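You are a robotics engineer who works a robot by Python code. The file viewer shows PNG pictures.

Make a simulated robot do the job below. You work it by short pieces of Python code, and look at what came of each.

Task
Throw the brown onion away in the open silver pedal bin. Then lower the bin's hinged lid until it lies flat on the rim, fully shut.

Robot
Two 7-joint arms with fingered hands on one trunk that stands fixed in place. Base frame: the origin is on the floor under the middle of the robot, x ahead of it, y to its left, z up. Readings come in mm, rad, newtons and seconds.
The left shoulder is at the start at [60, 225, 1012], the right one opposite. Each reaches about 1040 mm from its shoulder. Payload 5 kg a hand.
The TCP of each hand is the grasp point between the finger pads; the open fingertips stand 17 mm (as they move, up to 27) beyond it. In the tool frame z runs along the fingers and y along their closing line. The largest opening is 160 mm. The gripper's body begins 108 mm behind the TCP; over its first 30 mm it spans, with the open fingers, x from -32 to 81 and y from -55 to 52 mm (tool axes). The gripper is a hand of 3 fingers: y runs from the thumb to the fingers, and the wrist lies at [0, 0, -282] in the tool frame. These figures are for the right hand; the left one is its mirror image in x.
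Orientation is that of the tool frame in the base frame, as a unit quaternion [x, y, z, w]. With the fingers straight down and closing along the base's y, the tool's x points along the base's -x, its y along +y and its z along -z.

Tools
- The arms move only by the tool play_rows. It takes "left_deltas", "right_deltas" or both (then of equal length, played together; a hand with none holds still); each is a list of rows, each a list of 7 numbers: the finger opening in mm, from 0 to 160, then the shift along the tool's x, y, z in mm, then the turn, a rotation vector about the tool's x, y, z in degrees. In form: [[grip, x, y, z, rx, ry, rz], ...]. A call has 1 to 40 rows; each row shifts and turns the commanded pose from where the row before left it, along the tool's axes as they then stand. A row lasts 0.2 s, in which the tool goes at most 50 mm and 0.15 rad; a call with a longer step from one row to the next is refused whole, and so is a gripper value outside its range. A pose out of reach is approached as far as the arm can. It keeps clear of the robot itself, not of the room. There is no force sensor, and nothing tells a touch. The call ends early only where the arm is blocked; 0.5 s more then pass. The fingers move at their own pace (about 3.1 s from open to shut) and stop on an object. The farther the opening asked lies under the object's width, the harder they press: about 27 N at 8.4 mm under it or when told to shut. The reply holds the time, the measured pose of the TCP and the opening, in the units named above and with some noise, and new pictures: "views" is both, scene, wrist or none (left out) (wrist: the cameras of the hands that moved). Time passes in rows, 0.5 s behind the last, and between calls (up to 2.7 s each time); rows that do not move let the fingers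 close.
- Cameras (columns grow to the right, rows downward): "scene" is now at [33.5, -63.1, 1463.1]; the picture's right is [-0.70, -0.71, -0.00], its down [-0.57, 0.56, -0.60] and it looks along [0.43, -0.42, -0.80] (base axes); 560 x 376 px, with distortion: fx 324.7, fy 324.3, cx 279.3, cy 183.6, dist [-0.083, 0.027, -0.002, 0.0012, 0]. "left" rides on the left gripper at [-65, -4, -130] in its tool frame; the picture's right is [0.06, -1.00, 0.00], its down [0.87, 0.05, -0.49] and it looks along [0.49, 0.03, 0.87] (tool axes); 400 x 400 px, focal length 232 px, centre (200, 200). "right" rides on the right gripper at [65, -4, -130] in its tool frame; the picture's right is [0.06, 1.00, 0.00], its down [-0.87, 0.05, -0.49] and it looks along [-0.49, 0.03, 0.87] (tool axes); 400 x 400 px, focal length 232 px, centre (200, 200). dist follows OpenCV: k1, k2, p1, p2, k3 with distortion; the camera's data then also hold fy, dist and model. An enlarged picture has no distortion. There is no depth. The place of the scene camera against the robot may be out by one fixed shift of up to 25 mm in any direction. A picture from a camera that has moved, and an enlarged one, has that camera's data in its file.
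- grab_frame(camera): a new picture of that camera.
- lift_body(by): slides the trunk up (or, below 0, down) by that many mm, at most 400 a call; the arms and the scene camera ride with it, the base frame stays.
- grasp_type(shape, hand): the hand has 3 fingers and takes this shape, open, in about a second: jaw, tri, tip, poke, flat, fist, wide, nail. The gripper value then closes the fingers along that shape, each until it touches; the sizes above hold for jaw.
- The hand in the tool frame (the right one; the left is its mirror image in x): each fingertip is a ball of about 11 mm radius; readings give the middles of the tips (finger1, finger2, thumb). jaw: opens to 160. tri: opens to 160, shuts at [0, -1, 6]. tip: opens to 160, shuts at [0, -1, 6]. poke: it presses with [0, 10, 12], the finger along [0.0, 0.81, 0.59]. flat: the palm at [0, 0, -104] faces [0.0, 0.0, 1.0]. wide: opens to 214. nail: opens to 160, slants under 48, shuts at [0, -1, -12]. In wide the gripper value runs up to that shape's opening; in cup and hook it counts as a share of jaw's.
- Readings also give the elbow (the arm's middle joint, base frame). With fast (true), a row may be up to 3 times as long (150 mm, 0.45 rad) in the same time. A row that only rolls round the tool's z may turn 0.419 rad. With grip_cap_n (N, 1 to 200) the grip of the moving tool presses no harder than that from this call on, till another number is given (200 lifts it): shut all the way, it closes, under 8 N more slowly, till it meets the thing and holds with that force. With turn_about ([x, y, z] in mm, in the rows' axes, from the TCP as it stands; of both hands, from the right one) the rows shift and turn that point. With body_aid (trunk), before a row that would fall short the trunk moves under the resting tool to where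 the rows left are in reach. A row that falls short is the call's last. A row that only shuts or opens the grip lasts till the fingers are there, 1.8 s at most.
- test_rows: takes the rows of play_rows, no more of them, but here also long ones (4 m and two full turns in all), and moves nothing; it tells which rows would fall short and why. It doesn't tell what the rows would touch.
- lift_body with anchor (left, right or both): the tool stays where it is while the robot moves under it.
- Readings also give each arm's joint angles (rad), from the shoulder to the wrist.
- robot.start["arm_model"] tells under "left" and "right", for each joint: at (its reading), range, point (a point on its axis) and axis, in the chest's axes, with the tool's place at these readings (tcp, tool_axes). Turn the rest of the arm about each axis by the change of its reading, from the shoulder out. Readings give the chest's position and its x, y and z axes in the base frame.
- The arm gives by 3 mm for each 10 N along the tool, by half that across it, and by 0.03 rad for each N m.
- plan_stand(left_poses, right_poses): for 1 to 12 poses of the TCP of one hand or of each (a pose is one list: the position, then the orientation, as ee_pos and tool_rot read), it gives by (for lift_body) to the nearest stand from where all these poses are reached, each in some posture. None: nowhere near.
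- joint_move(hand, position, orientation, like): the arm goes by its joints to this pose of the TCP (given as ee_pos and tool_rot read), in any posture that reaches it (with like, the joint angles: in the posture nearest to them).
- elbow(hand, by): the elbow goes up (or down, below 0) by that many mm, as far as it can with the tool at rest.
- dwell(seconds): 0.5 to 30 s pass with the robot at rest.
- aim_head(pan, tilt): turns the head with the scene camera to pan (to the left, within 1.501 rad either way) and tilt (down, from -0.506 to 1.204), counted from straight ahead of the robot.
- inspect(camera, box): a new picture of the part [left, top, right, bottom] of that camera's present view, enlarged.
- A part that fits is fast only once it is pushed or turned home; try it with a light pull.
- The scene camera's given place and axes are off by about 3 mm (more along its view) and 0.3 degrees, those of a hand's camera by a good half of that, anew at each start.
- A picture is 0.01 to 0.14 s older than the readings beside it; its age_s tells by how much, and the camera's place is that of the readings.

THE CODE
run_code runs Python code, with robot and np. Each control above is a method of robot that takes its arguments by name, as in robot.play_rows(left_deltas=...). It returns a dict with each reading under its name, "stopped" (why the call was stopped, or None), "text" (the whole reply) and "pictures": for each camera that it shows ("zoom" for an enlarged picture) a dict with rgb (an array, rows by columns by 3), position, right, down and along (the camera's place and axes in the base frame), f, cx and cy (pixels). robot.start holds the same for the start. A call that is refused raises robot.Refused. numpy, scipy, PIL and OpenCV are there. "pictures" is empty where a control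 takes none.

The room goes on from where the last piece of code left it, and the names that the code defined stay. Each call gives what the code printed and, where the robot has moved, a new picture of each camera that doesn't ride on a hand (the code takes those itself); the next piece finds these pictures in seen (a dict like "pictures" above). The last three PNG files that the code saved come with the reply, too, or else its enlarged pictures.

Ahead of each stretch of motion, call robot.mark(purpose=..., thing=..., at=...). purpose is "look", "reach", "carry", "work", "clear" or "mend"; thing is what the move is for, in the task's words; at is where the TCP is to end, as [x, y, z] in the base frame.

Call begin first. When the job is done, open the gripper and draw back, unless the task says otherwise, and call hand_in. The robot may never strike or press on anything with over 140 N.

Request:
begin()

```text
The code runs in /workdir/runs/start0.
t: 0.0
left_ee_pos: [585.8, -103.4, 826.1]
left_tool_rot: [0.0, 1.0, 0.0, 0.0]
left_grip_width: 160.0
left_shape: jaw
left_fingertips: [[-14.9, 91.1, 6.3], [14.4, 91.1, 6.2], [-0.5, -92.3, 5.2]]
left_joint angles: [-0.803, 0.986, -0.379, 1.412, -0.288, 1.134, 1.806]
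left_elbow: [315.9, 59.9, 1276.4]
right_ee_pos: [73.1, -818.4, 782.5]
right_tool_rot: [0.001, 1.0, 0.0, 0.0]
right_grip_width: 159.7
right_shape: jaw
right_fingertips: [[14.8, 90.1, 6.8], [-15.3, 90.7, 7.4], [-0.3, -91.8, 5.1]]
right_joint angles: [1.063, 0.494, -0.698, 1.546, 0.161, 1.033, 2.566]
right_elbow: [146.3, -528.1, 1263.7]
trunk travel left (down, up): [-400.0, 190.0]
chest position: [-0.2, -1.1, 1011.0]
chest axes: [[1.0, 0.0, -0.0001], [0.0, 1.0, 0.0002], [0.0001, -0.0002, 1.0]]
head pan, tilt: [-0.78, 0.925]
at 0 s; pictures: scene
```

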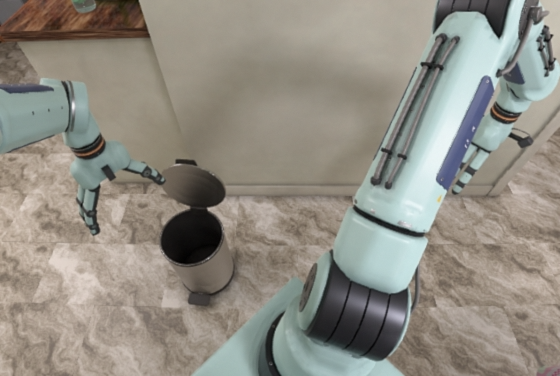

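```python
import json
from PIL import Image
print(robot.start.keys())
print(json.dumps(robot.start['arm_model'],default=str))
def save(p,name,scale=2):
    im=Image.fromarray(p['rgb']); im=im.resize((int(im.width*scale),int(im.height*scale)),Image.LANCZOS); im.save(name)
def info(p):
    print({k:(np.round(v,4).tolist() if not isinstance(v,str) else v) for k,v in p.items() if k!='rgb'})
P={}
for c in ['scene','left','right']:
    r=robot.grab_frame(camera=c)
    p=r['pictures'][c]; P[c]=p
    info(p); save(p,c+'0.png')
```

```text
dict_keys(['stopped', 'text', 't', 'left_ee_pos', 'left_tool_rot', 'left_grip_width', 'left_shape', 'left_fingertips', 'left_joint angles', 'left_elbow', 'right_ee_pos', 'right_tool_rot', 'right_grip_width', 'right_shape', 'right_fingertips', 'right_joint angles', 'right_elbow', 'trunk travel left (down, up)', 'chest position', 'chest axes', 'head pan, tilt', 'pictures', 'arm_model'])
{"left": {"at": [-0.80303, 0.98681, -0.37786, 1.4118, -0.28728, 1.13534, 1.80554], "range": [[-2.25147, 2.25147], [-1.46608, 2.05949], [-2.56563, 2.56563], [0.03491, 2.56563], [-2.86234, 2.86234], [-2.86234, 2.86234], [-3.00197, 3.00197]], "point": [[60.0, 166.5, -160.4], [59.9, 225.1, 0.0], [129.8, 179.9, 87.3], [316.8, 60.1, 264.0], [415.0, -0.2, 232.0], [584.5, -102.6, 95.9], [584.5, -102.6, 25.9]], "axis": [[-0.0001, 0.3431, 0.9393], [0.7195, 0.6523, -0.2383], [-0.5793, 0.3746, -0.7239], [0.5274, 0.8494, 0.0174], [-0.7054, 0.4264, 0.5663], [0.2014, 0.8423, 0.4999], [-0.0001, 0.0003, 1.0]], "slides": [false, false, false, false, false, false, false], "tcp": [584.5, -102.7, -185.8], "tool_axes": [[-1.0, 0.0, -0.0001], [0.0, 1.0, -0.0003], [0.0001, -0.0003, -1.0]]}, "right": {"at": [1.06308, 0.4941, -0.69743, 1.54601, 0.1604, 1.03411, 2.56598], "range": [[-2.25147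, 2.25147], [-1.46608, 2.05949], [-2.56563, 2.56563], [0.03491, 2.56563], [-2.86234, 2.86234], [-2.86234, 2.86234], [-3.00197, 3.00197]], "point": [[60.0, -166.1, -160.3], [59.9, -224.6, 0.1], [87.7, -307.9, 82.7], [143.4, -530.3, 250.0], [126.9, -640.1, 205.7], [72.3, -817.8, 53.5], [72.3, -817.8, -16.5]], "axis": [[0.0001, 0.3427, -0.9395], [0.8739, 0.4567, 0.1666], [0.2305, -0.691, 0.6851], [0.9447, -0.0098, -0.3277], [-0.2274, -0.7397, -0.6334], [0.7265, -0.4714, -0.5], [0.0001, -0.0003, -1.0]], "slides": [false, false, false, false, false, false, false], "tcp": [72.3, -817.9, -228.2], "tool_axes": [[-1.0, -0.0002, -0.0001], [-0.0002, 1.0, -0.0003], [0.0001, -0.0003, -1.0]]}}
{'position': [33.5, -63.1, 1463.1], 'right': [-0.704, -0.7102, -0.0001], 'down': [-0.5671, 0.5622, -0.602], 'along': [0.4276, -0.4237, -0.7985], 'f': 324.7, 'cx': 279.3, 'cy': 183.6, 'fy': 324.3, 'dist': [-0.083, 0.027, -0.002, 0.0012, 0.0], 'model': 'radial', 'age_s': 0.022}
{'position': [651.2, -108.0, 958.1], 'right': [-0.0618, -0.9981, 0.0004], 'down': [-0.8691, 0.0539, 0.4915], 'along': [-0.4907, 0.0299, -0.8708], 'f': 231.5, 'cx': 200.0, 'cy': 200.0, 'age_s': 0.019}
{'position': [6.5, -821.7, 913.8], 'right': [-0.0631, 0.998, -0.0006], 'down': [0.8682, 0.0552, 0.493], 'along': [0.492, 0.0305, -0.87], 'f': 231.5, 'cx': 200.0, 'cy': 200.0, 'age_s': 0.022}
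at 0 s; pictures: scene0.png, left0.png, right0.png
```

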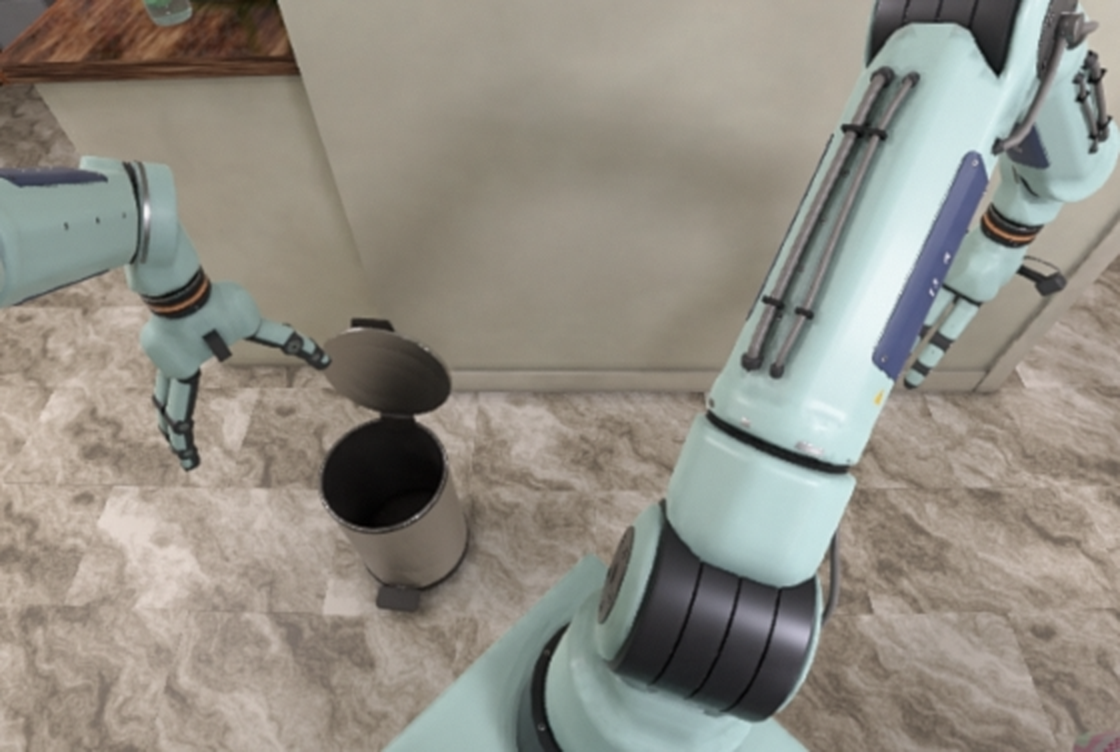

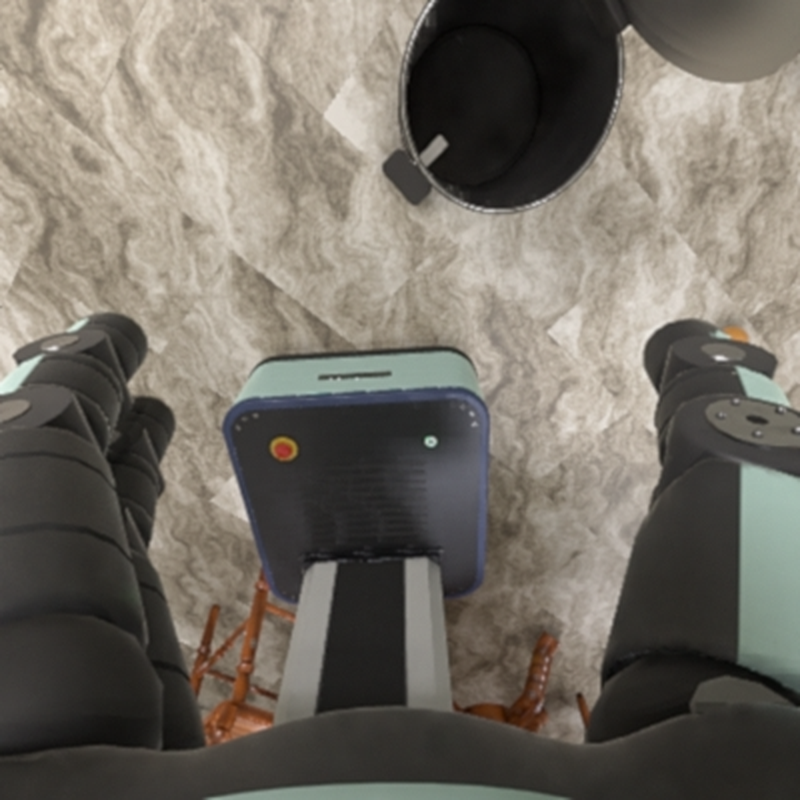

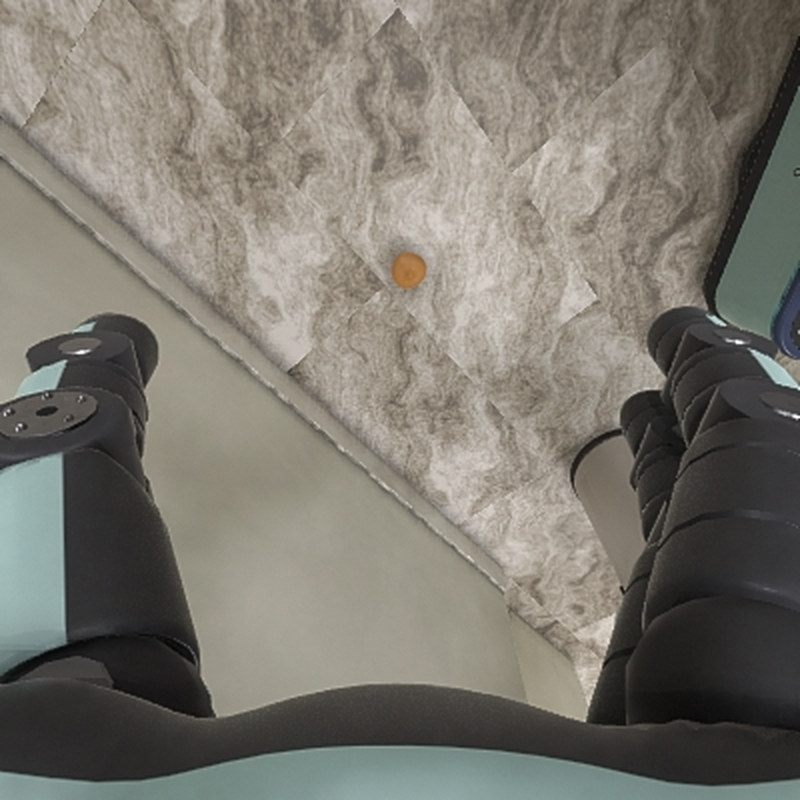

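```python
import cv2
from scipy.spatial.transform import Rotation as Rot
def ray(p,u,v):
    if 'dist' in p and p.get('dist') is not None and np.any(np.array(p['dist'])!=0):
        K=np.array([[p['f'],0,p['cx']],[0,p.get('fy',p['f']),p['cy']],[0,0,1.]])
        x,y=cv2.undistortPoints(np.array([[[u,v]]],float),K,np.array(p['dist'],float))[0,0]
    else:
        x=(u-p['cx'])/p['f']; y=(v-p['cy'])/p.get('fy',p['f'])
    d=np.array(p['along'])+x*np.array(p['right'])+y*np.array(p['down'])
    return np.array(p['position'],float),d/np.linalg.norm(d)
def onz(p,u,v,z):
    o,d=ray(p,u,v); return o+d*(z-o[2])/d[2]
def tri(rays):
    A=np.zeros((3,3));b=np.zeros(3)
    for o,d in rays:
        M=np.eye(3)-np.outer(d,d);A+=M;b+=M@o
    x=np.linalg.solve(A,b)
    return x,[np.linalg.norm(np.cross(x-o,d)) for o,d in rays]
def proj(p,X):
    X=np.atleast_2d(X)-np.array(p['position'])
    z=X@np.array(p['along']); x=X@np.array(p['right'])/z; y=X@np.array(p['down'])/z
    if 'dist' in p and p.get('dist') is not None:
        k1,k2,p1,p2,k3=p['dist']; r2=x*x+y*y; s=1+k1*r2+k2*r2*r2+k3*r2**3
        x,y=x*s+2*p1*x*y+p2*(r2+2*x*x), y*s+p1*(r2+2*y*y)+2*p2*x*y
    return np.stack([p['cx']+p['f']*x,p['cy']+p.get('fy',p['f'])*y],1)
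print(tri([ray(P['right'],204.3,135.3),ray(P['left'],367,167)]))
print(onz(P['right'],204.3,135.3,30))
Z={}
for nm,c,box in [('zs','scene',[130,145,270,315]),('zl','left',[180,0,400,120]),('zr','right',[174,105,234,165])]:
    r=robot.inspect(camera=c,box=box); Z[nm]=r['pictures']['zoom']; info(Z[nm]); print(Z[nm]['rgb'].shape); save(Z[nm],nm+'.png',1.5)
```

```text
(array([ 234.12913223, -797.82065483,   18.67607113]), [np.float64(9.22502133948656), np.float64(9.225021339486364)])
[ 224.14655597 -792.22527408   30.        ]
{'position': [33.5, -63.1, 1463.1], 'right': [-0.704, -0.7102, -0.0001], 'down': [-0.5671, 0.5622, -0.602], 'along': [0.4276, -0.4237, -0.7985], 'f': 695.1, 'cx': 455.1, 'cy': 83.8, 'age_s': 0.022}
(375, 560, 3)
{'position': [651.2, -108.0, 958.1], 'right': [-0.0618, -0.9981, 0.0004], 'down': [-0.8691, 0.0539, 0.4915], 'along': [-0.4907, 0.0299, -0.8708], 'f': 420.9, 'cx': 36.4, 'cy': 363.6, 'age_s': 0.019}
(400, 400, 3)
{'position': [6.5, -821.7, 913.8], 'right': [-0.0631, 0.998, -0.0006], 'down': [0.8682, 0.0552, 0.493], 'along': [0.492, 0.0305, -0.87], 'f': 1543.2, 'cx': 173.3, 'cy': 633.3, 'age_s': 0.022}
(400, 400, 3)
at 0 s; pictures: zs.png, zl.png, zr.png
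```

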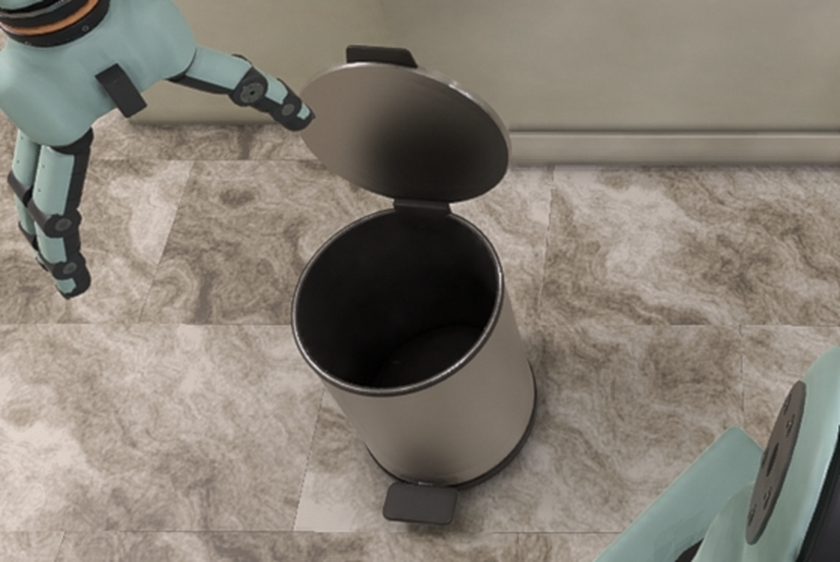

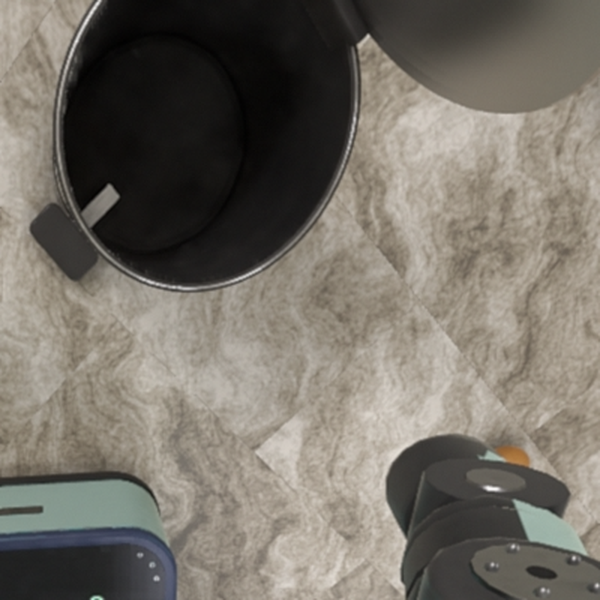

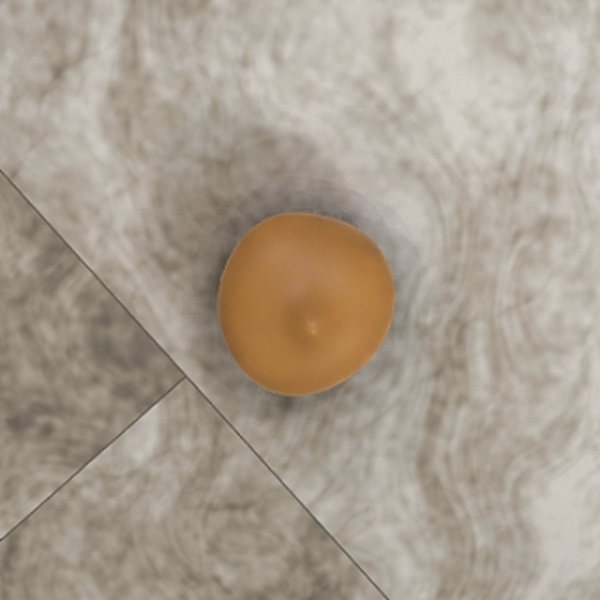

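```python
for nm,c,box in [('zs2','scene',[150,150,240,220]),('zs3','scene',[150,200,245,312]),('zl2','left',[280,0,400,70])]:
    r=robot.inspect(camera=c,box=box); Z[nm]=r['pictures']['zoom']; info(Z[nm]); print(Z[nm]['rgb'].shape); save(Z[nm],nm+'.png',2)
```

```text
{'position': [33.5, -63.1, 1463.1], 'right': [-0.704, -0.7102, -0.0001], 'down': [-0.5671, 0.5622, -0.602], 'along': [0.4276, -0.4237, -0.7985], 'f': 1712.3, 'cx': 730.1, 'cy': 179.4, 'age_s': 0.022}
(375, 560, 3)
{'position': [33.5, -63.1, 1463.1], 'right': [-0.704, -0.7102, -0.0001], 'down': [-0.5671, 0.5622, -0.602], 'along': [0.4276, -0.4237, -0.7985], 'f': 1051.8, 'cx': 551.1, 'cy': -53.4, 'age_s': 0.022}
(375, 560, 3)
{'position': [651.2, -108.0, 958.1], 'right': [-0.0618, -0.9981, 0.0004], 'down': [-0.8691, 0.0539, 0.4915], 'along': [-0.4907, 0.0299, -0.8708], 'f': 771.6, 'cx': -266.7, 'cy': 666.7, 'age_s': 0.019}
(400, 400, 3)
at 0 s; pictures: zs2.png, zs3.png, zl2.png
```

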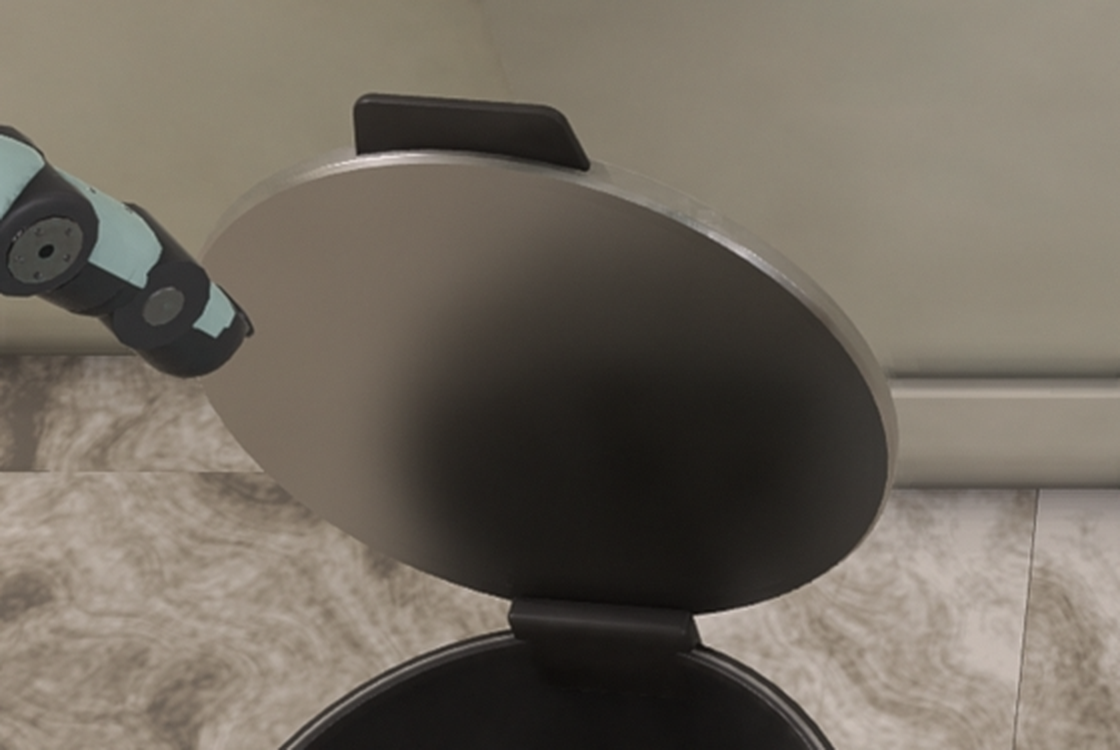

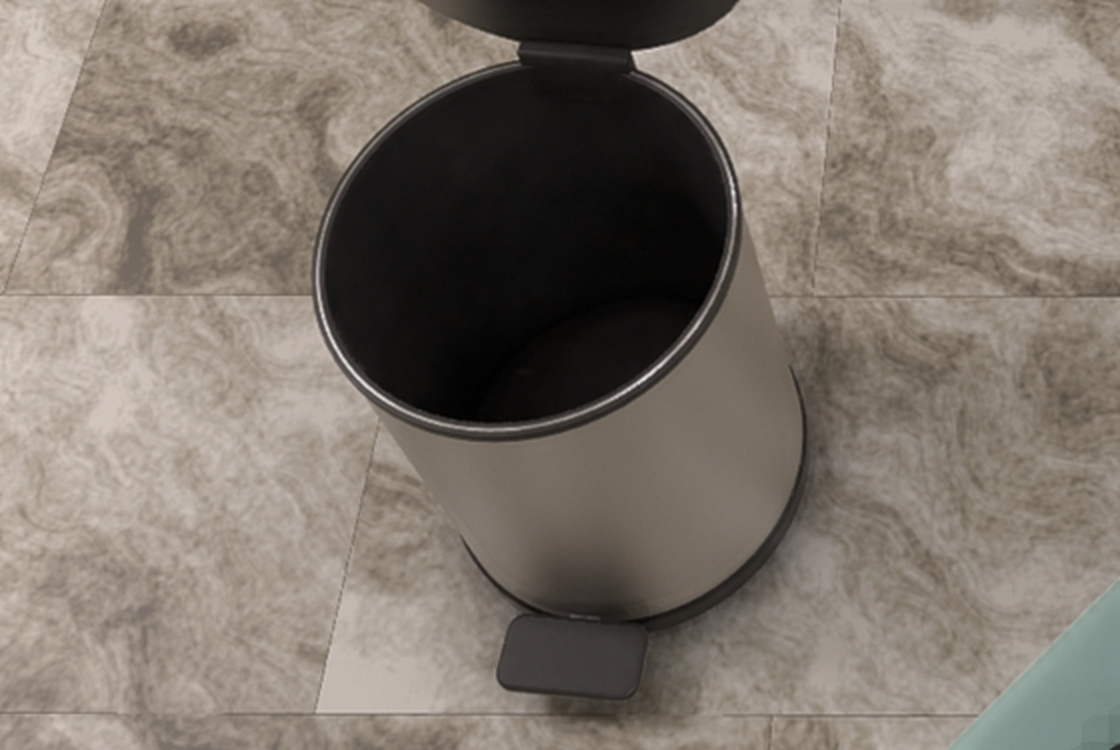

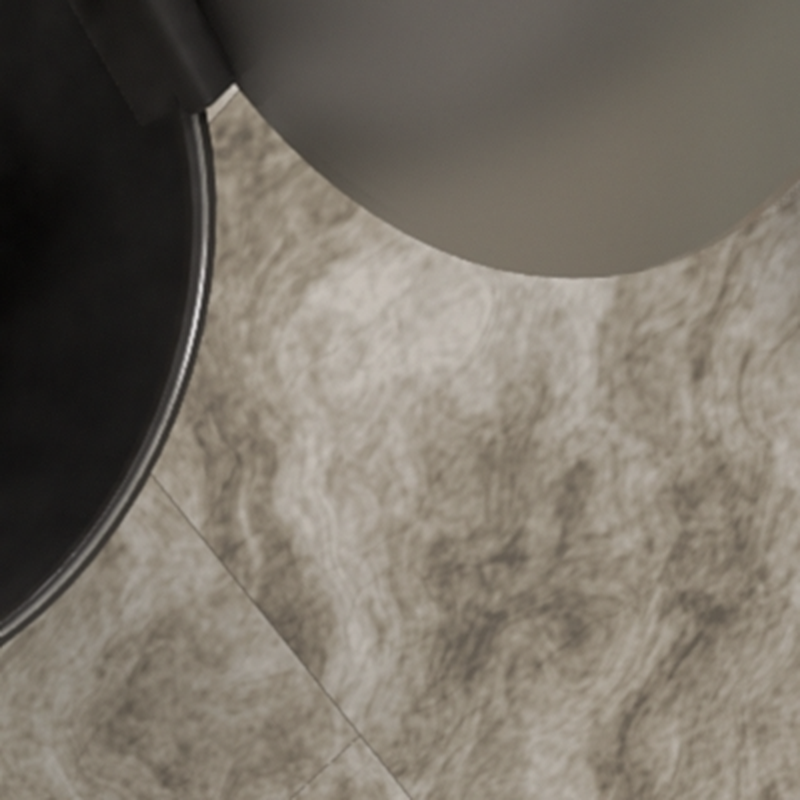

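```python
from scipy.optimize import least_squares
rim_s=np.array([(312,280),(320,225),(350,160),(400,108),(460,76),(510,62),(660,78),(710,122),(738,180),(742,235),(722,305),(680,362),(620,408),(550,433),(480,440),(420,428),(360,390),(325,335)])/2
rim_l=np.array([(97,0),(70,50),(55,110),(55,160),(72,220),(110,265),(150,286),(190,291),(240,280),(290,250),(330,200),(355,130),(361,70)])/1.5
base_s=np.array([(808,440),(800,495),(775,550),(735,592),(690,619),(475,565),(500,592)])/2
lid_s=np.array([(205,262),(240,215),(300,180),(400,164),(500,168),(600,188),(700,232),(800,297),(860,365),(888,450),(875,520),(840,563),(770,598),(720,611),(480,592),(400,560),(320,518),(260,468),(215,405)])/2
lid_l=np.array([(240,88),(300,155),(360,205),(440,250),(520,273),(590,278),(660,267),(730,236),(795,186)])/2
def shifted(p,s):
    q=dict(p); q['position']=np.array(p['position'])+s; return q
def plane_pts(p,uv,c,n):
    out=[]
    for u,v in uv:
        o,d=ray(p,u,v); out.append(o+d*((c-o)@n)/(d@n))
    return np.array(out)
def res(x,w=0.1):
    cx,cy,h,R,Rb,phi,th,lx,ly,lz,Rl=x[:11]; s=x[11:14]
    c=np.array([cx,cy,h]); ez=np.array([0,0,1.])
    r=[]
    for p,uv in [(shifted(Z['zs3'],s),rim_s),(Z['zl'],rim_l)]:
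        r+=list(np.linalg.norm(plane_pts(p,uv,c,ez)-c,axis=1)-R)
    cb=np.array([cx,cy,0.]); r+=list(0.5*(np.linalg.norm(plane_pts(shifted(Z['zs3'],s),base_s,cb,ez)-cb,axis=1)-Rb))
    b=np.array([np.cos(phi),np.sin(phi),0]) # to the hinge
    n=-b*np.sin(th)*-1+ez*np.cos(th) # top normal of lid
    cl=np.array([lx,ly,lz])
    for p,uv in [(shifted(Z['zs2'],s),lid_s),(Z['zl2'],lid_l)]:
        r+=list(0.7*(np.linalg.norm(plane_pts(p,uv,cl,n)-cl,axis=1)-Rl))
    t=np.cross(ez,b)
    r.append((cl-c)@t); r.append(0.5*(Rl-R)); r.append(0.3*(Rb-R))
    r+=list(w*s)
    return np.array(r)
x0=[650,-250,350,120,120,-0.78,1.6,740,-340,470,120,0,0,0]
f=least_squares(res,x0); print(np.round(f.x,3), np.sqrt(np.mean(f.fun**2))); print(np.round(f.fun,1))
fit=f.x
# known finger tips of left hand
s0=robot.start
def Rm(q): return Rot.from_quat(q).as_matrix()
tips=np.array(s0['left_ee_pos'])+np.array(s0['left_fingertips'])@Rm(s0['left_tool_rot']).T
print(tips, proj(Z['zs'],tips)*1.5, proj(shifted(Z['zs'],fit[11:14]),tips)*1.5)
```

```text
[ 6.85539e+02 -2.33905e+02  3.40255e+02  1.24432e+02  1.24126e+02
 -8.71000e-01  1.63100e+00  7.69378e+02 -3.34378e+02  4.71957e+02
  1.23303e+02  4.64400e+00 -3.99000e-01 -2.12900e+01] 0.8912935390606758
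[-0.6 -0.3  1.9  2.9  1.  -0.4  0.7 -0.7 -0.7 -0.3  0.9  1.1  1.5  0.3
  0.5  0.3 -0.6 -1.8 -1.6 -1.5 -0.7  0.3  2.   0.9  0.1 -1.  -1.7 -0.4
 -0.5 -1.5  0.4  0.1 -0.2  0.4  0.3  0.   0.1 -0.9 -1.1  0.   0.8 -0.2
 -0.3  0.4 -0.8 -0.2 -0.1 -0.7 -0.1  0.4 -0.1  0.2  0.5 -0.3  0.8  0.3
 -1.1 -0.2  0.  -0.  -0.3 -0.7 -0.4  0.2  0.8  1.7 -0.5 -0.6 -0.1  0.5
 -0.  -2.1]
[[ 600.7  -12.3  819.8]
 [ 571.4  -12.3  819.9]
 [ 586.3 -195.7  820.9]] [[ 64.84966414 259.34008322]
 [ 83.84677977 285.5795754 ]
 [300.81490395 123.84063245]] [[ 52.6598197  248.40598178]
 [ 71.95594376 275.16435786]
 [295.46961864 110.58820698]]
at 0 s; pictures: none, as the robot has not moved
```

```python
np.set_printoptions(suppress=True,precision=1,linewidth=160)
sh=fit[11:14]
S0=shifted(P['scene'],sh)
print('wall base', [onz(S0,u,v,0) for u,v in [(230,196),(350,196),(490,195)]])
print('wall base R cam', [onz(P['right'],u/2,v/2,0) for u,v in [(0,112),(290,372),(505,575)]])
print('onion-floor corner',onz(Z['zr'],185/1.5,378/1.5,0))
cx,cy,h,R,Rb,phi,th,lx,ly,lz,Rl=fit[:11]
ez=np.array([0,0,1.]); b=np.array([np.cos(phi),np.sin(phi),0]); t=np.cross(ez,b)
n=b*np.sin(th)+ez*np.cos(th); cl=fit[7:10]; C=fit[:3].copy()
def binc(X): X=np.atleast_2d(X)-C; return np.stack([X@b,X@t,X[:,2]+C[2]],1)
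tab=np.array([(357,153),(355,105),(368,95),(550,107),(565,120),(590,168)])/2
for off in (0,6,12):
    print(off,binc(plane_pts(shifted(Z['zs2'],sh),tab,cl+off*n,n)).tolist())
print('lid c',binc(cl))
hg=np.array([(512,600),(510,625),(690,615),(698,648)])/2
print('hinge',binc(plane_pts(shifted(Z['zs2'],sh),hg,C+b*120,b)))
ped=np.array([(512,616),(648,625),(640,697),(497,688)])/2
print('pedal',binc(plane_pts(shifted(Z['zs3'],sh),ped,np.array([0,0,30.]),ez)))
print('base', [onz(P['left'],u/2,v/2,z) for u,v,z in [(262,358,30),(465,348,30),(228,415,280),(487,400,280)]])
AM=robot.start['arm_model']
def fk(hand,q,chz=1011.,pts=False):
    m=AM[hand]; Rr=np.eye(3); tt=np.zeros(3); P_=[];A_=[]
    for i in range(7):
        a=np.array(m['axis'][i]);a=a/np.linalg.norm(a); p=np.array(m['point'][i])
        P_.append(Rr@p+tt);A_.append(Rr@a)
        Ri=Rot.from_rotvec(a*(q[i]-m['at'][i])).as_matrix()
        tt=tt+Rr@(p-Ri@p); Rr=Rr@Ri
    o=np.array([0,0,chz]); pos=Rr@np.array(m['tcp'])+tt+o; Rt=Rr@np.array(m['tool_axes']).T
    if pts: return pos,Rt,np.array(P_)+o,np.array(A_)
    return pos,Rt
def ik(hand,pos,Rt,q0,chz,it=100):
    q=np.array(q0,float); lim=np.array(AM[hand]['range'])
    for k in range(it):
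        p,Rc,Pj,Aj=fk(hand,q,chz,True)
        e=np.r_[(pos-p)/300,Rot.from_matrix(Rt@Rc.T).as_rotvec()]
        if np.linalg.norm(e)<1e-4: break
        J=np.vstack([np.cross(Aj,p-Pj).T/300,Aj.T])
        dq=J.T@np.linalg.solve(J@J.T+1e-3*np.eye(6),e)
        dq*=min(1,0.2/np.abs(dq).max()); q=np.clip(q+dq,lim[:,0]+0.03,lim[:,1]-0.03)
    return q,np.linalg.norm(e)
print(fk('right',s0['right_joint angles']))
```

```text
wall base [array([ 938.4, -579.4,    0. ]), array([  480.3, -1041.3,     0. ]), array([  -74.6, -1604.9,     0. ])]
wall base R cam [array([   11.5, -1494.6,     0. ]), array([  468.1, -1034.9,     0. ]), array([1083.4, -450.6,    0. ])]
onion-floor corner [ 264.  -835.9    0. ]
0 [[138.36022692978176, 35.21581694281331, 596.525757959102], [139.713734046386, 30.348616117196947, 618.9970244640215], [140.01606324109926, 24.894730542344163, 624.0163700022009], [140.0325554520926, -34.03818015709421, 624.2901778484534], [139.70191796450297, -37.7896942007516, 618.8008508925782], [138.39888643857108, -41.72604141075831, 597.1675928739661]]
6 [[143.95556116414699, 38.65075034018579, 589.6268600821055], [145.32011510022326, 33.74382523961402, 612.2815286699107], [145.6249117928861, 28.245427088043275, 617.3418402313546], [145.64153860714475, -31.16847201364733, 617.617882794965], [145.3082025798938, -34.950604513519906, 612.0837540030595], [143.99453619740547, -38.9190787189996, 590.2739334137822]]
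12 [[149.55089539851235, 42.08568373755831, 582.727962205109], [150.92649615406043, 37.139034362031, 605.5660328757996], [151.2337603446731, 31.596123633742565, 610.6673104605082], [151.25052176219697, -28.298763870200485, 610.9455877414764], [150.91448719528466, -32.111514826288285, 605.3666571135408], [149.59018595624002, -36.11211602724083, 583.380273953598]]
lid c [[130.9  -0.5 472. ]]
hinge [[120.   32.6 359.8]
 [120.   37.5 341.8]
 [120.  -35.2 358.9]
 [120.  -34.  335.6]]
pedal [[-124.6   48.4   30. ]
 [-122.3  -43.3   30. ]
 [-168.6  -48.4   30. ]
 [-171.4   46.1   30. ]]
base [array([252.3, 218.9,  30. ]), array([ 248.5, -224.5,   30. ]), array([257.9, 211.2, 280. ]), array([ 260. , -230.8,  280. ])]
(array([  72. , -818.2,  782.9]), array([[-1., -0., -0.],
       [-0.,  1., -0.],
       [ 0., -0., -1.]]))
at 0 s; pictures: none, as the robot has not moved
```

```python
np.set_printoptions(suppress=True,precision=2,linewidth=180)
from scipy.spatial.transform import Slerp
HB,HZ=127.,345.
def W(bb,tt,z): return np.array([C[0],C[1],0])+bb*b+tt*t+z*ez
def uvec(a): a=np.radians(a); return -np.cos(a)*b+np.sin(a)*ez
def nvec(a): a=np.radians(a); return np.sin(a)*b+np.cos(a)*ez
def Rlid(al,sg):
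    z=-uvec(al); y=sg*nvec(al); return np.stack([np.cross(y,z),y,z],1)
def Rdown(yaw): return Rot.from_euler('z',yaw,degrees=True).as_matrix()@np.diag([-1,1,-1.])
def lidpose(thd,al,sg,r=267,w=3):
    mid=W(HB,0,HZ)+r*uvec(thd)+w*nvec(thd); Rt=Rlid(al,sg); return mid-8*Rt[:,2],Rt
def simpath(hand,q,wps,chz,N=12):
    p0,R0=fk(hand,q,chz)
    for nm,p1,R1 in wps:
        sl=Slerp([0,1],Rot.from_matrix([R0,R1])); worst=0
        for s in np.linspace(0,1,N)[1:]:
            q,e=ik(hand,p0+(p1-p0)*s,sl(s).as_matrix(),q,chz); worst=max(worst,e)
        pj=fk(hand,q,chz,True)[2]
        print(f'{nm:8s}',np.round(q,2),'err %.3f'%worst,'elbow',np.round(pj[3]),'wrist',np.round(pj[5]))
        p0,R0=p1,R1
    return q
for chz in (711,):
  for sg,yaws in ((-1,(0,20,40)),(1,(-50,-100,-140))):
    print(chz,sg)
    wps=[('onion',np.array([224,-792,42.]),Rdown(yaws[0])),('up',np.array([350,-600,430.]),Rdown(yaws[1])),('over',W(0,0,430),Rdown(yaws[2])),('in',W(0,0,240),Rdown(yaws[2])),('out',W(0,0,500),Rdown(yaws[2]))]
    p,Rt=lidpose(93.5,80,sg); wps+= [('pre',p+45*ez,Rt)]
    for thd,al in [(93.5,80),(70,63),(45,45),(20,27),(0,13)]:
        wps.append((str(thd),)+lidpose(thd,al,sg))
    simpath('right',s0['right_joint angles'],wps,chz)
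```

```text
711 -1
onion    [ 1.11  1.42 -0.52  0.96  0.56  0.64  2.86] err 0.000 elbow [ 223. -579.  609.] wrist [ 224. -792.  324.]
up       [ 0.2   0.52 -0.87  2.    0.24  0.6   2.95] err 0.000 elbow [ 272. -408. 1001.] wrist [ 350. -600.  712.]
over     [-0.62  1.39 -1.34  1.41  0.69  1.35  2.97] err 0.000 elbow [404. -59. 840.] wrist [ 686. -234.  712.]
in       [-0.48  1.71 -1.29  1.27  1.02  1.2   2.97] err 0.000 elbow [429. -63. 699.] wrist [ 686. -234.  522.]
out      [-0.67  1.35 -1.46  1.39  0.61  1.53  2.92] err 0.000 elbow [391. -52. 863.] wrist [ 686. -234.  782.]
pre      [-0.38  1.2  -1.57  0.77  0.34  1.84  2.96] err 0.000 elbow [ 422. -177.  882.] wrist [ 747. -307.  942.]
93.5     [-0.41  1.25 -1.55  0.88  0.42  1.71  2.97] err 0.000 elbow [ 425. -159.  869.] wrist [ 747. -307.  897.]
70       [-0.92  1.49 -1.78  1.58  0.78  1.28  2.97] err 0.000 elbow [333.  39. 849.] wrist [ 626. -163.  855.]
45       [-1.22  2.03 -1.91  1.93  1.12  1.26  2.97] err 0.064 elbow [221. 143. 668.] wrist [515. -36. 755.]
20       [-1.64  2.03 -1.53  2.03  1.21  0.86  2.97] err 0.610 elbow [ 74. 176. 666.] wrist [415.  76. 674.]
0        [-2.22  2.03 -1.08  2.09  1.21  0.76  2.97] err 1.420 elbow [-126.  125.  632.] wrist [221. 170. 566.]
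711 1
onion    [ 0.87  1.86 -1.61  0.96  1.57  1.3   2.97] err 0.382 elbow [ 280. -486.  496.] wrist [ 224. -792.  324.]
up       [ 0.25  1.95 -2.33  1.99  0.46  2.83  2.97] err 0.604 elbow [ 425. -296.  554.] wrist [ 349. -604.  714.]
over     [ 1.66  2.03 -2.54  2.54 -2.66  2.83  0.35] err 2.944 elbow [   4. -522.  444.] wrist [-114. -464.  774.]
in       [ 1.68  2.03 -2.54  2.54 -2.77  2.83 -0.08] err 3.237 elbow [  -5. -520.  444.] wrist [-119. -461.  776.]
out      [ 1.64  2.03 -2.54  2.54 -2.64  2.83  0.51] err 3.191 elbow [  11. -523.  444.] wrist [-110. -468.  773.]
pre      [ 1.51  1.92 -2.54  2.54 -2.83  2.83  0.57] err 3.026 elbow [  62. -554.  478.] wrist [ -82. -479.  794.]
93.5     [ 1.53  2.03 -2.54  2.54 -2.83  2.83  0.49] err 2.933 elbow [  51. -526.  443.] wrist [ -87. -484.  767.]
70       [ 1.58  2.03 -2.54  2.54 -2.83  2.83  0.46] err 2.900 elbow [  33. -525.  443.] wrist [ -98. -477.  770.]
45       [ 1.41  2.03 -2.54  2.54 -2.83  2.83  0.23] err 2.810 elbow [  98. -524.  443.] wrist [ -58. -499.  762.]
20       [ 0.64  2.03 -2.54  2.54 -2.83  2.4  -0.46] err 2.543 elbow [ 347. -401.  488.] wrist [ 143. -513.  757.]
0        [-1.53  2.03 -1.07  1.71 -2.83 -0.64 -0.93] err 2.855 elbow [107. 171. 648.] wrist [416. 132. 477.]
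at 0 s; pictures: none, as the robot has not moved
```

```python
for chz in (711,751):
  for sg,yaws,al0,al1 in ((1,(90,160,220),80,13),(1,(90,160,220),75,25)):
    print(chz,sg)
    wps=[('onion',np.array([224,-792,42.]),Rdown(yaws[0])),('up',np.array([400,-560,430.]),Rdown(yaws[1])),('over',W(0,0,430),Rdown(yaws[2])),('in',W(0,0,240),Rdown(yaws[2])),('out',W(0,0,500),Rdown(yaws[2]))]
    p,Rt=lidpose(93.5,al0,sg); wps+= [('pre',p+45*ez,Rt)]
    for thd in [93.5,70,45,20,0]:
        wps.append((str(thd),)+lidpose(thd,al1+(al0-al1)*thd/93.5,sg))
    simpath('right',s0['right_joint angles'],wps,chz)
```

```text
711 1
onion    [ 1.24  1.37 -0.19  0.96  0.03  0.56  1.61] err 0.000 elbow [ 182. -598.  619.] wrist [ 224. -792.  324.]
up       [ 0.54  0.43 -0.26  1.99 -0.45  0.59  1.25] err 0.000 elbow [ 227. -449. 1002.] wrist [ 400. -560.  712.]
over     [ 0.01  0.91  0.    1.41 -0.74  1.02  0.9 ] err 0.000 elbow [ 401. -303.  913.] wrist [ 686. -234.  712.]
in       [ 0.1   1.25 -0.03  1.27 -0.74  0.76  1.01] err 0.000 elbow [ 451. -293.  782.] wrist [ 686. -234.  522.]
out      [-0.02  0.81  0.01  1.39 -0.75  1.16  0.83] err 0.000 elbow [ 378. -303.  946.] wrist [ 686. -234.  782.]
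pre      [-0.04  0.87 -0.09  0.76 -0.92  1.66  0.38] err 0.000 elbow [ 392. -295.  929.] wrist [ 747. -307.  942.]
93.5     [-0.01  0.88 -0.07  0.88 -0.89  1.52  0.48] err 0.000 elbow [ 393. -303.  925.] wrist [ 747. -307.  897.]
70       [-0.32  0.65 -0.19  1.58 -1.12  1.04  1.25] err 0.000 elbow [ 322. -253. 1017.] wrist [ 626. -163.  855.]
45       [-0.68  0.8  -0.36  1.93 -1.56  0.98  2.06] err 0.000 elbow [ 313. -138. 1014.] wrist [516. -32. 742.]
20       [-0.87  1.23 -0.4   1.94 -1.77  1.17  2.55] err 0.000 elbow [324.  11. 905.] wrist [441.  57. 572.]
0        [-0.91  1.64 -0.42  1.7  -1.76  1.37  2.63] err 0.000 elbow [317.  84. 755.] wrist [414.  89. 413.]
711 1
onion    [ 1.24  1.37 -0.19  0.96  0.03  0.56  1.61] err 0.000 elbow [ 182. -598.  619.] wrist [ 224. -792.  324.]
up       [ 0.54  0.43 -0.26  1.99 -0.45  0.59  1.25] err 0.000 elbow [ 227. -449. 1002.] wrist [ 400. -560.  712.]
over     [ 0.01  0.91  0.    1.41 -0.74  1.02  0.9 ] err 0.000 elbow [ 401. -303.  913.] wrist [ 686. -234.  712.]
in       [ 0.1   1.25 -0.03  1.27 -0.74  0.76  1.01] err 0.000 elbow [ 451. -293.  782.] wrist [ 686. -234.  522.]
out      [-0.02  0.81  0.01  1.39 -0.75  1.16  0.83] err 0.000 elbow [ 378. -303.  946.] wrist [ 686. -234.  782.]
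pre      [-0.07  0.81 -0.1   0.92 -0.93  1.5   0.53] err 0.000 elbow [ 376. -293.  952.] wrist [ 731. -288.  936.]
93.5     [-0.05  0.82 -0.09  1.01 -0.91  1.38  0.62] err 0.000 elbow [ 380. -298.  945.] wrist [ 731. -289.  891.]
70       [-0.33  0.65 -0.2   1.59 -1.13  1.04  1.27] err 0.000 elbow [ 321. -250. 1017.] wrist [ 624. -161.  854.]
45       [-0.64  0.77 -0.34  1.91 -1.49  0.95  1.97] err 0.000 elbow [ 313. -154. 1018.] wrist [525. -43. 755.]
20       [-0.81  1.12 -0.38  1.96 -1.72  1.05  2.49] err 0.000 elbow [330. -25. 935.] wrist [455.  40. 608.]
0        [-0.86  1.48 -0.38  1.8  -1.76  1.19  2.66] err 0.000 elbow [335.  52. 813.] wrist [426.  74. 470.]
751 1
onion    [ 1.26  1.51 -0.21  0.77  0.02  0.62  1.6 ] err 0.000 elbow [ 176. -583.  607.] wrist [ 224. -792.  324.]
up       [ 0.55  0.51 -0.28  1.99 -0.4   0.49  1.26] err 0.000 elbow [ 251. -459. 1018.] wrist [ 400. -560.  712.]
over     [ 0.01  0.97 -0.04  1.41 -0.69  0.94  0.91] err 0.000 elbow [ 414. -296.  932.] wrist [ 686. -234.  712.]
in       [ 0.1   1.33 -0.07  1.21 -0.69  0.72  0.98] err 0.000 elbow [ 457. -285.  789.] wrist [ 686. -234.  522.]
out      [-0.02  0.87 -0.04  1.41 -0.7   1.07  0.85] err 0.000 elbow [ 391. -297.  970.] wrist [ 686. -234.  782.]
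pre      [-0.03  0.87 -0.12  0.87 -0.85  1.53  0.46] err 0.000 elbow [ 393. -298.  967.] wrist [ 747. -307.  942.]
93.5     [-0.01  0.89 -0.1   0.95 -0.82  1.4   0.54] err 0.000 elbow [ 397. -303.  958.] wrist [ 747. -307.  897.]
70       [-0.35  0.71 -0.28  1.62 -1.07  0.92  1.32] err 0.000 elbow [ 335. -237. 1046.] wrist [ 626. -163.  855.]
45       [-0.76  0.91 -0.5   1.93 -1.49  0.82  2.17] err 0.000 elbow [ 319.  -93. 1031.] wrist [516. -32. 742.]
20       [-0.95  1.37 -0.51  1.89 -1.65  1.01  2.63] err 0.000 elbow [310.  54. 903.] wrist [441.  57. 572.]
0        [-0.98  1.78 -0.51  1.61 -1.59  1.24  2.65] err 0.000 elbow [292. 106. 747.] wrist [414.  89. 413.]
751 1
onion    [ 1.26  1.51 -0.21  0.77  0.02  0.62  1.6 ] err 0.000 elbow [ 176. -583.  607.] wrist [ 224. -792.  324.]
up       [ 0.55  0.51 -0.28  1.99 -0.4   0.49  1.26] err 0.000 elbow [ 251. -459. 1018.] wrist [ 400. -560.  712.]
over     [ 0.01  0.97 -0.04  1.41 -0.69  0.94  0.91] err 0.000 elbow [ 414. -296.  932.] wrist [ 686. -234.  712.]
in       [ 0.1   1.33 -0.07  1.21 -0.69  0.72  0.98] err 0.000 elbow [ 457. -285.  789.] wrist [ 686. -234.  522.]
out      [-0.02  0.87 -0.04  1.41 -0.7   1.07  0.85] err 0.000 elbow [ 391. -297.  970.] wrist [ 686. -234.  782.]
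pre      [-0.07  0.82 -0.14  1.01 -0.87  1.38  0.59] err 0.000 elbow [ 380. -293.  988.] wrist [ 731. -288.  936.]
93.5     [-0.05  0.85 -0.13  1.07 -0.85  1.26  0.67] err 0.000 elbow [ 387. -296.  977.] wrist [ 731. -289.  891.]
70       [-0.37  0.71 -0.29  1.62 -1.08  0.91  1.34] err 0.000 elbow [ 334. -233. 1047.] wrist [ 624. -161.  854.]
45       [-0.72  0.88 -0.48  1.92 -1.43  0.8   2.08] err 0.000 elbow [ 321. -112. 1038.] wrist [525. -43. 755.]
20       [-0.9   1.26 -0.5   1.93 -1.61  0.88  2.59] err 0.000 elbow [320.  23. 936.] wrist [455.  40. 608.]
0        [-0.93  1.62 -0.49  1.73 -1.61  1.04  2.71] err 0.000 elbow [313.  85. 807.] wrist [426.  74. 470.]
at 0 s; pictures: none, as the robot has not moved
```

```python
robot.mark(purpose="look",thing="pedal bin and the free space beside it",at=[73,-818,783])
r=robot.aim_head(pan=0.0,tilt=0.95)
print(r['text']); P['scene1']=r['pictures']['scene']; info(P['scene1']); save(P['scene1'],'scene1.png')
```

```text
t: 1.5
left_ee_pos: [585.8, -103.4, 826.1]
left_tool_rot: [0.0, 1.0, 0.0, 0.0]
left_grip_width: 160.0
left_shape: jaw
left_fingertips: [[-14.9, 91.1, 6.3], [14.4, 91.1, 6.2], [-0.5, -92.3, 5.2]]
left_joint angles: [-0.803, 0.986, -0.379, 1.412, -0.288, 1.134, 1.806]
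left_elbow: [315.9, 59.9, 1276.4]
right_ee_pos: [73.1, -818.5, 782.5]
right_tool_rot: [0.001, 1.0, 0.0, 0.0]
right_grip_width: 159.7
right_shape: jaw
right_fingertips: [[14.8, 90.1, 6.8], [-15.3, 90.7, 7.4], [-0.3, -91.8, 5.1]]
right_joint angles: [1.063, 0.494, -0.698, 1.546, 0.161, 1.033, 2.566]
right_elbow: [146.3, -528.1, 1263.7]
trunk travel left (down, up): [-400.0, 190.0]
chest position: [-0.2, -1.1, 1011.0]
chest axes: [[1.0, 0.0, -0.0001], [0.0, 1.0, 0.0002], [0.0001, -0.0002, 1.0]]
head pan, tilt: [0.0, 0.951]
{'position': [57.3, -0.4, 1460.8], 'right': [-0.0001, -1.0, -0.0002], 'down': [-0.814, 0.0002, -0.5808], 'along': [0.5808, 0.0001, -0.814], 'f': 324.7, 'cx': 279.3, 'cy': 183.6, 'fy': 324.3, 'dist': [-0.083, 0.027, -0.002, 0.0012, 0.0], 'model': 'radial', 'age_s': 0.044}
at 2 s; pictures: scene, scene1.png
```

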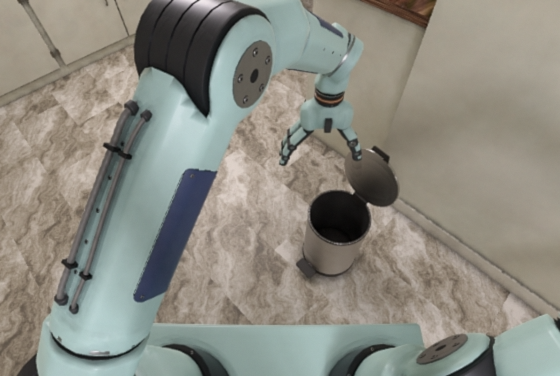

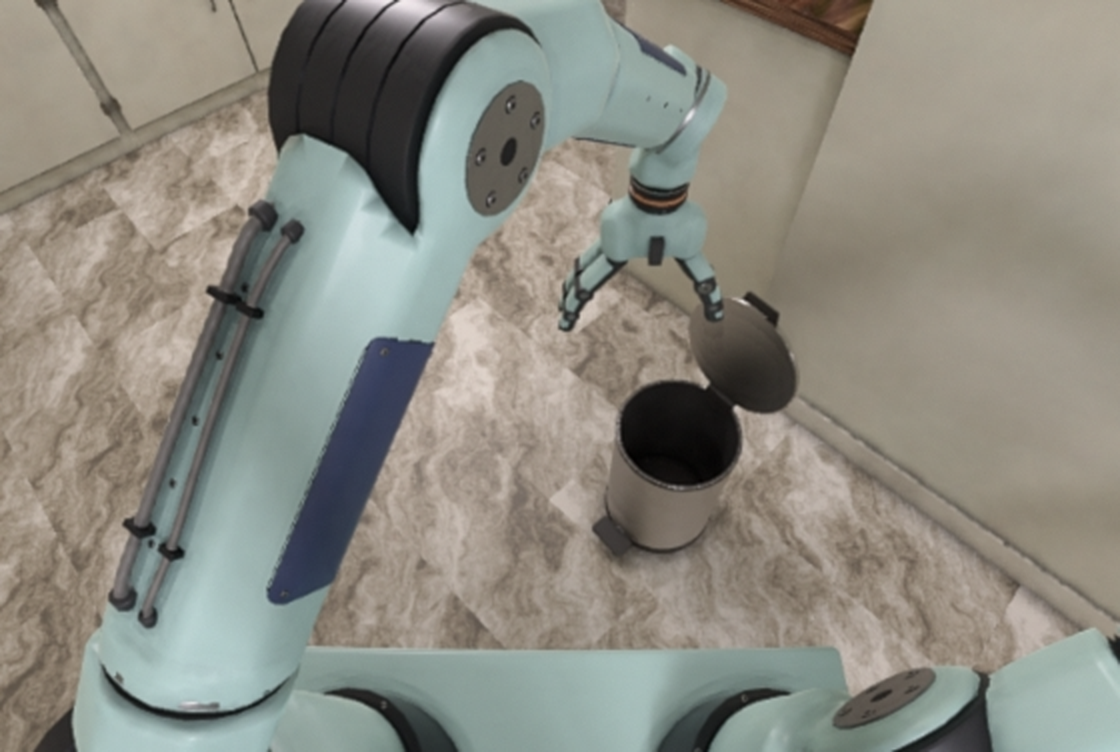

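```python
r=robot.inspect(camera='scene',box=[270,130,410,290]); Z['s1']=r['pictures']['zoom']; save(Z['s1'],'s1.png',2)
robot.mark(purpose="reach",thing="brown onion",at=[73,-818,483])
r=robot.lift_body(by=-300); print(r['text']); cur=r
for c in ['left','right']:
    P[c+'2']=robot.grab_frame(camera=c)['pictures'][c]; info(P[c+'2']); save(P[c+'2'],c+'2.png')
```

```text
t: 5.8
left_ee_pos: [584.6, -103.8, 526.0]
left_tool_rot: [0.0, 1.0, 0.0, 0.0]
left_grip_width: 160.0
left_shape: jaw
left_fingertips: [[-14.9, 91.1, 6.3], [14.4, 91.1, 6.2], [-0.5, -92.3, 5.2]]
left_joint angles: [-0.801, 0.988, -0.375, 1.412, -0.29, 1.134, 1.808]
left_elbow: [314.9, 55.9, 978.7]
right_ee_pos: [73.3, -817.8, 483.4]
right_tool_rot: [0.001, 1.0, 0.0, 0.0]
right_grip_width: 159.7
right_shape: jaw
right_fingertips: [[14.8, 90.1, 6.8], [-15.3, 90.7, 7.4], [-0.3, -91.8, 5.1]]
right_joint angles: [1.065, 0.494, -0.693, 1.546, 0.159, 1.031, 2.569]
right_elbow: [146.2, -527.9, 962.4]
trunk travel left (down, up): [-100.0, 490.0]
chest position: [-0.1, -0.6, 713.3]
chest axes: [[1.0, 0.0, -0.0001], [0.0, 1.0, 0.0003], [0.0001, -0.0003, 1.0]]
head pan, tilt: [0.0, 0.951]
{'position': [650.7, -107.4, 658.4], 'right': [-0.0624, -0.9981, -0.0002], 'down': [-0.8683, 0.0542, 0.4931], 'along': [-0.4921, 0.0309, -0.87], 'f': 231.5, 'cx': 200.0, 'cy': 200.0, 'age_s': 0.044}
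{'position': [6.6, -822.2, 614.6], 'right': [-0.0643, 0.9979, -0.0007], 'down': [0.8686, 0.0563, 0.4922], 'along': [0.4912, 0.031, -0.8705], 'f': 231.5, 'cx': 200.0, 'cy': 200.0, 'age_s': 0.048}
at 6 s; pictures: scene, s1.png, left2.png, right2.png
```

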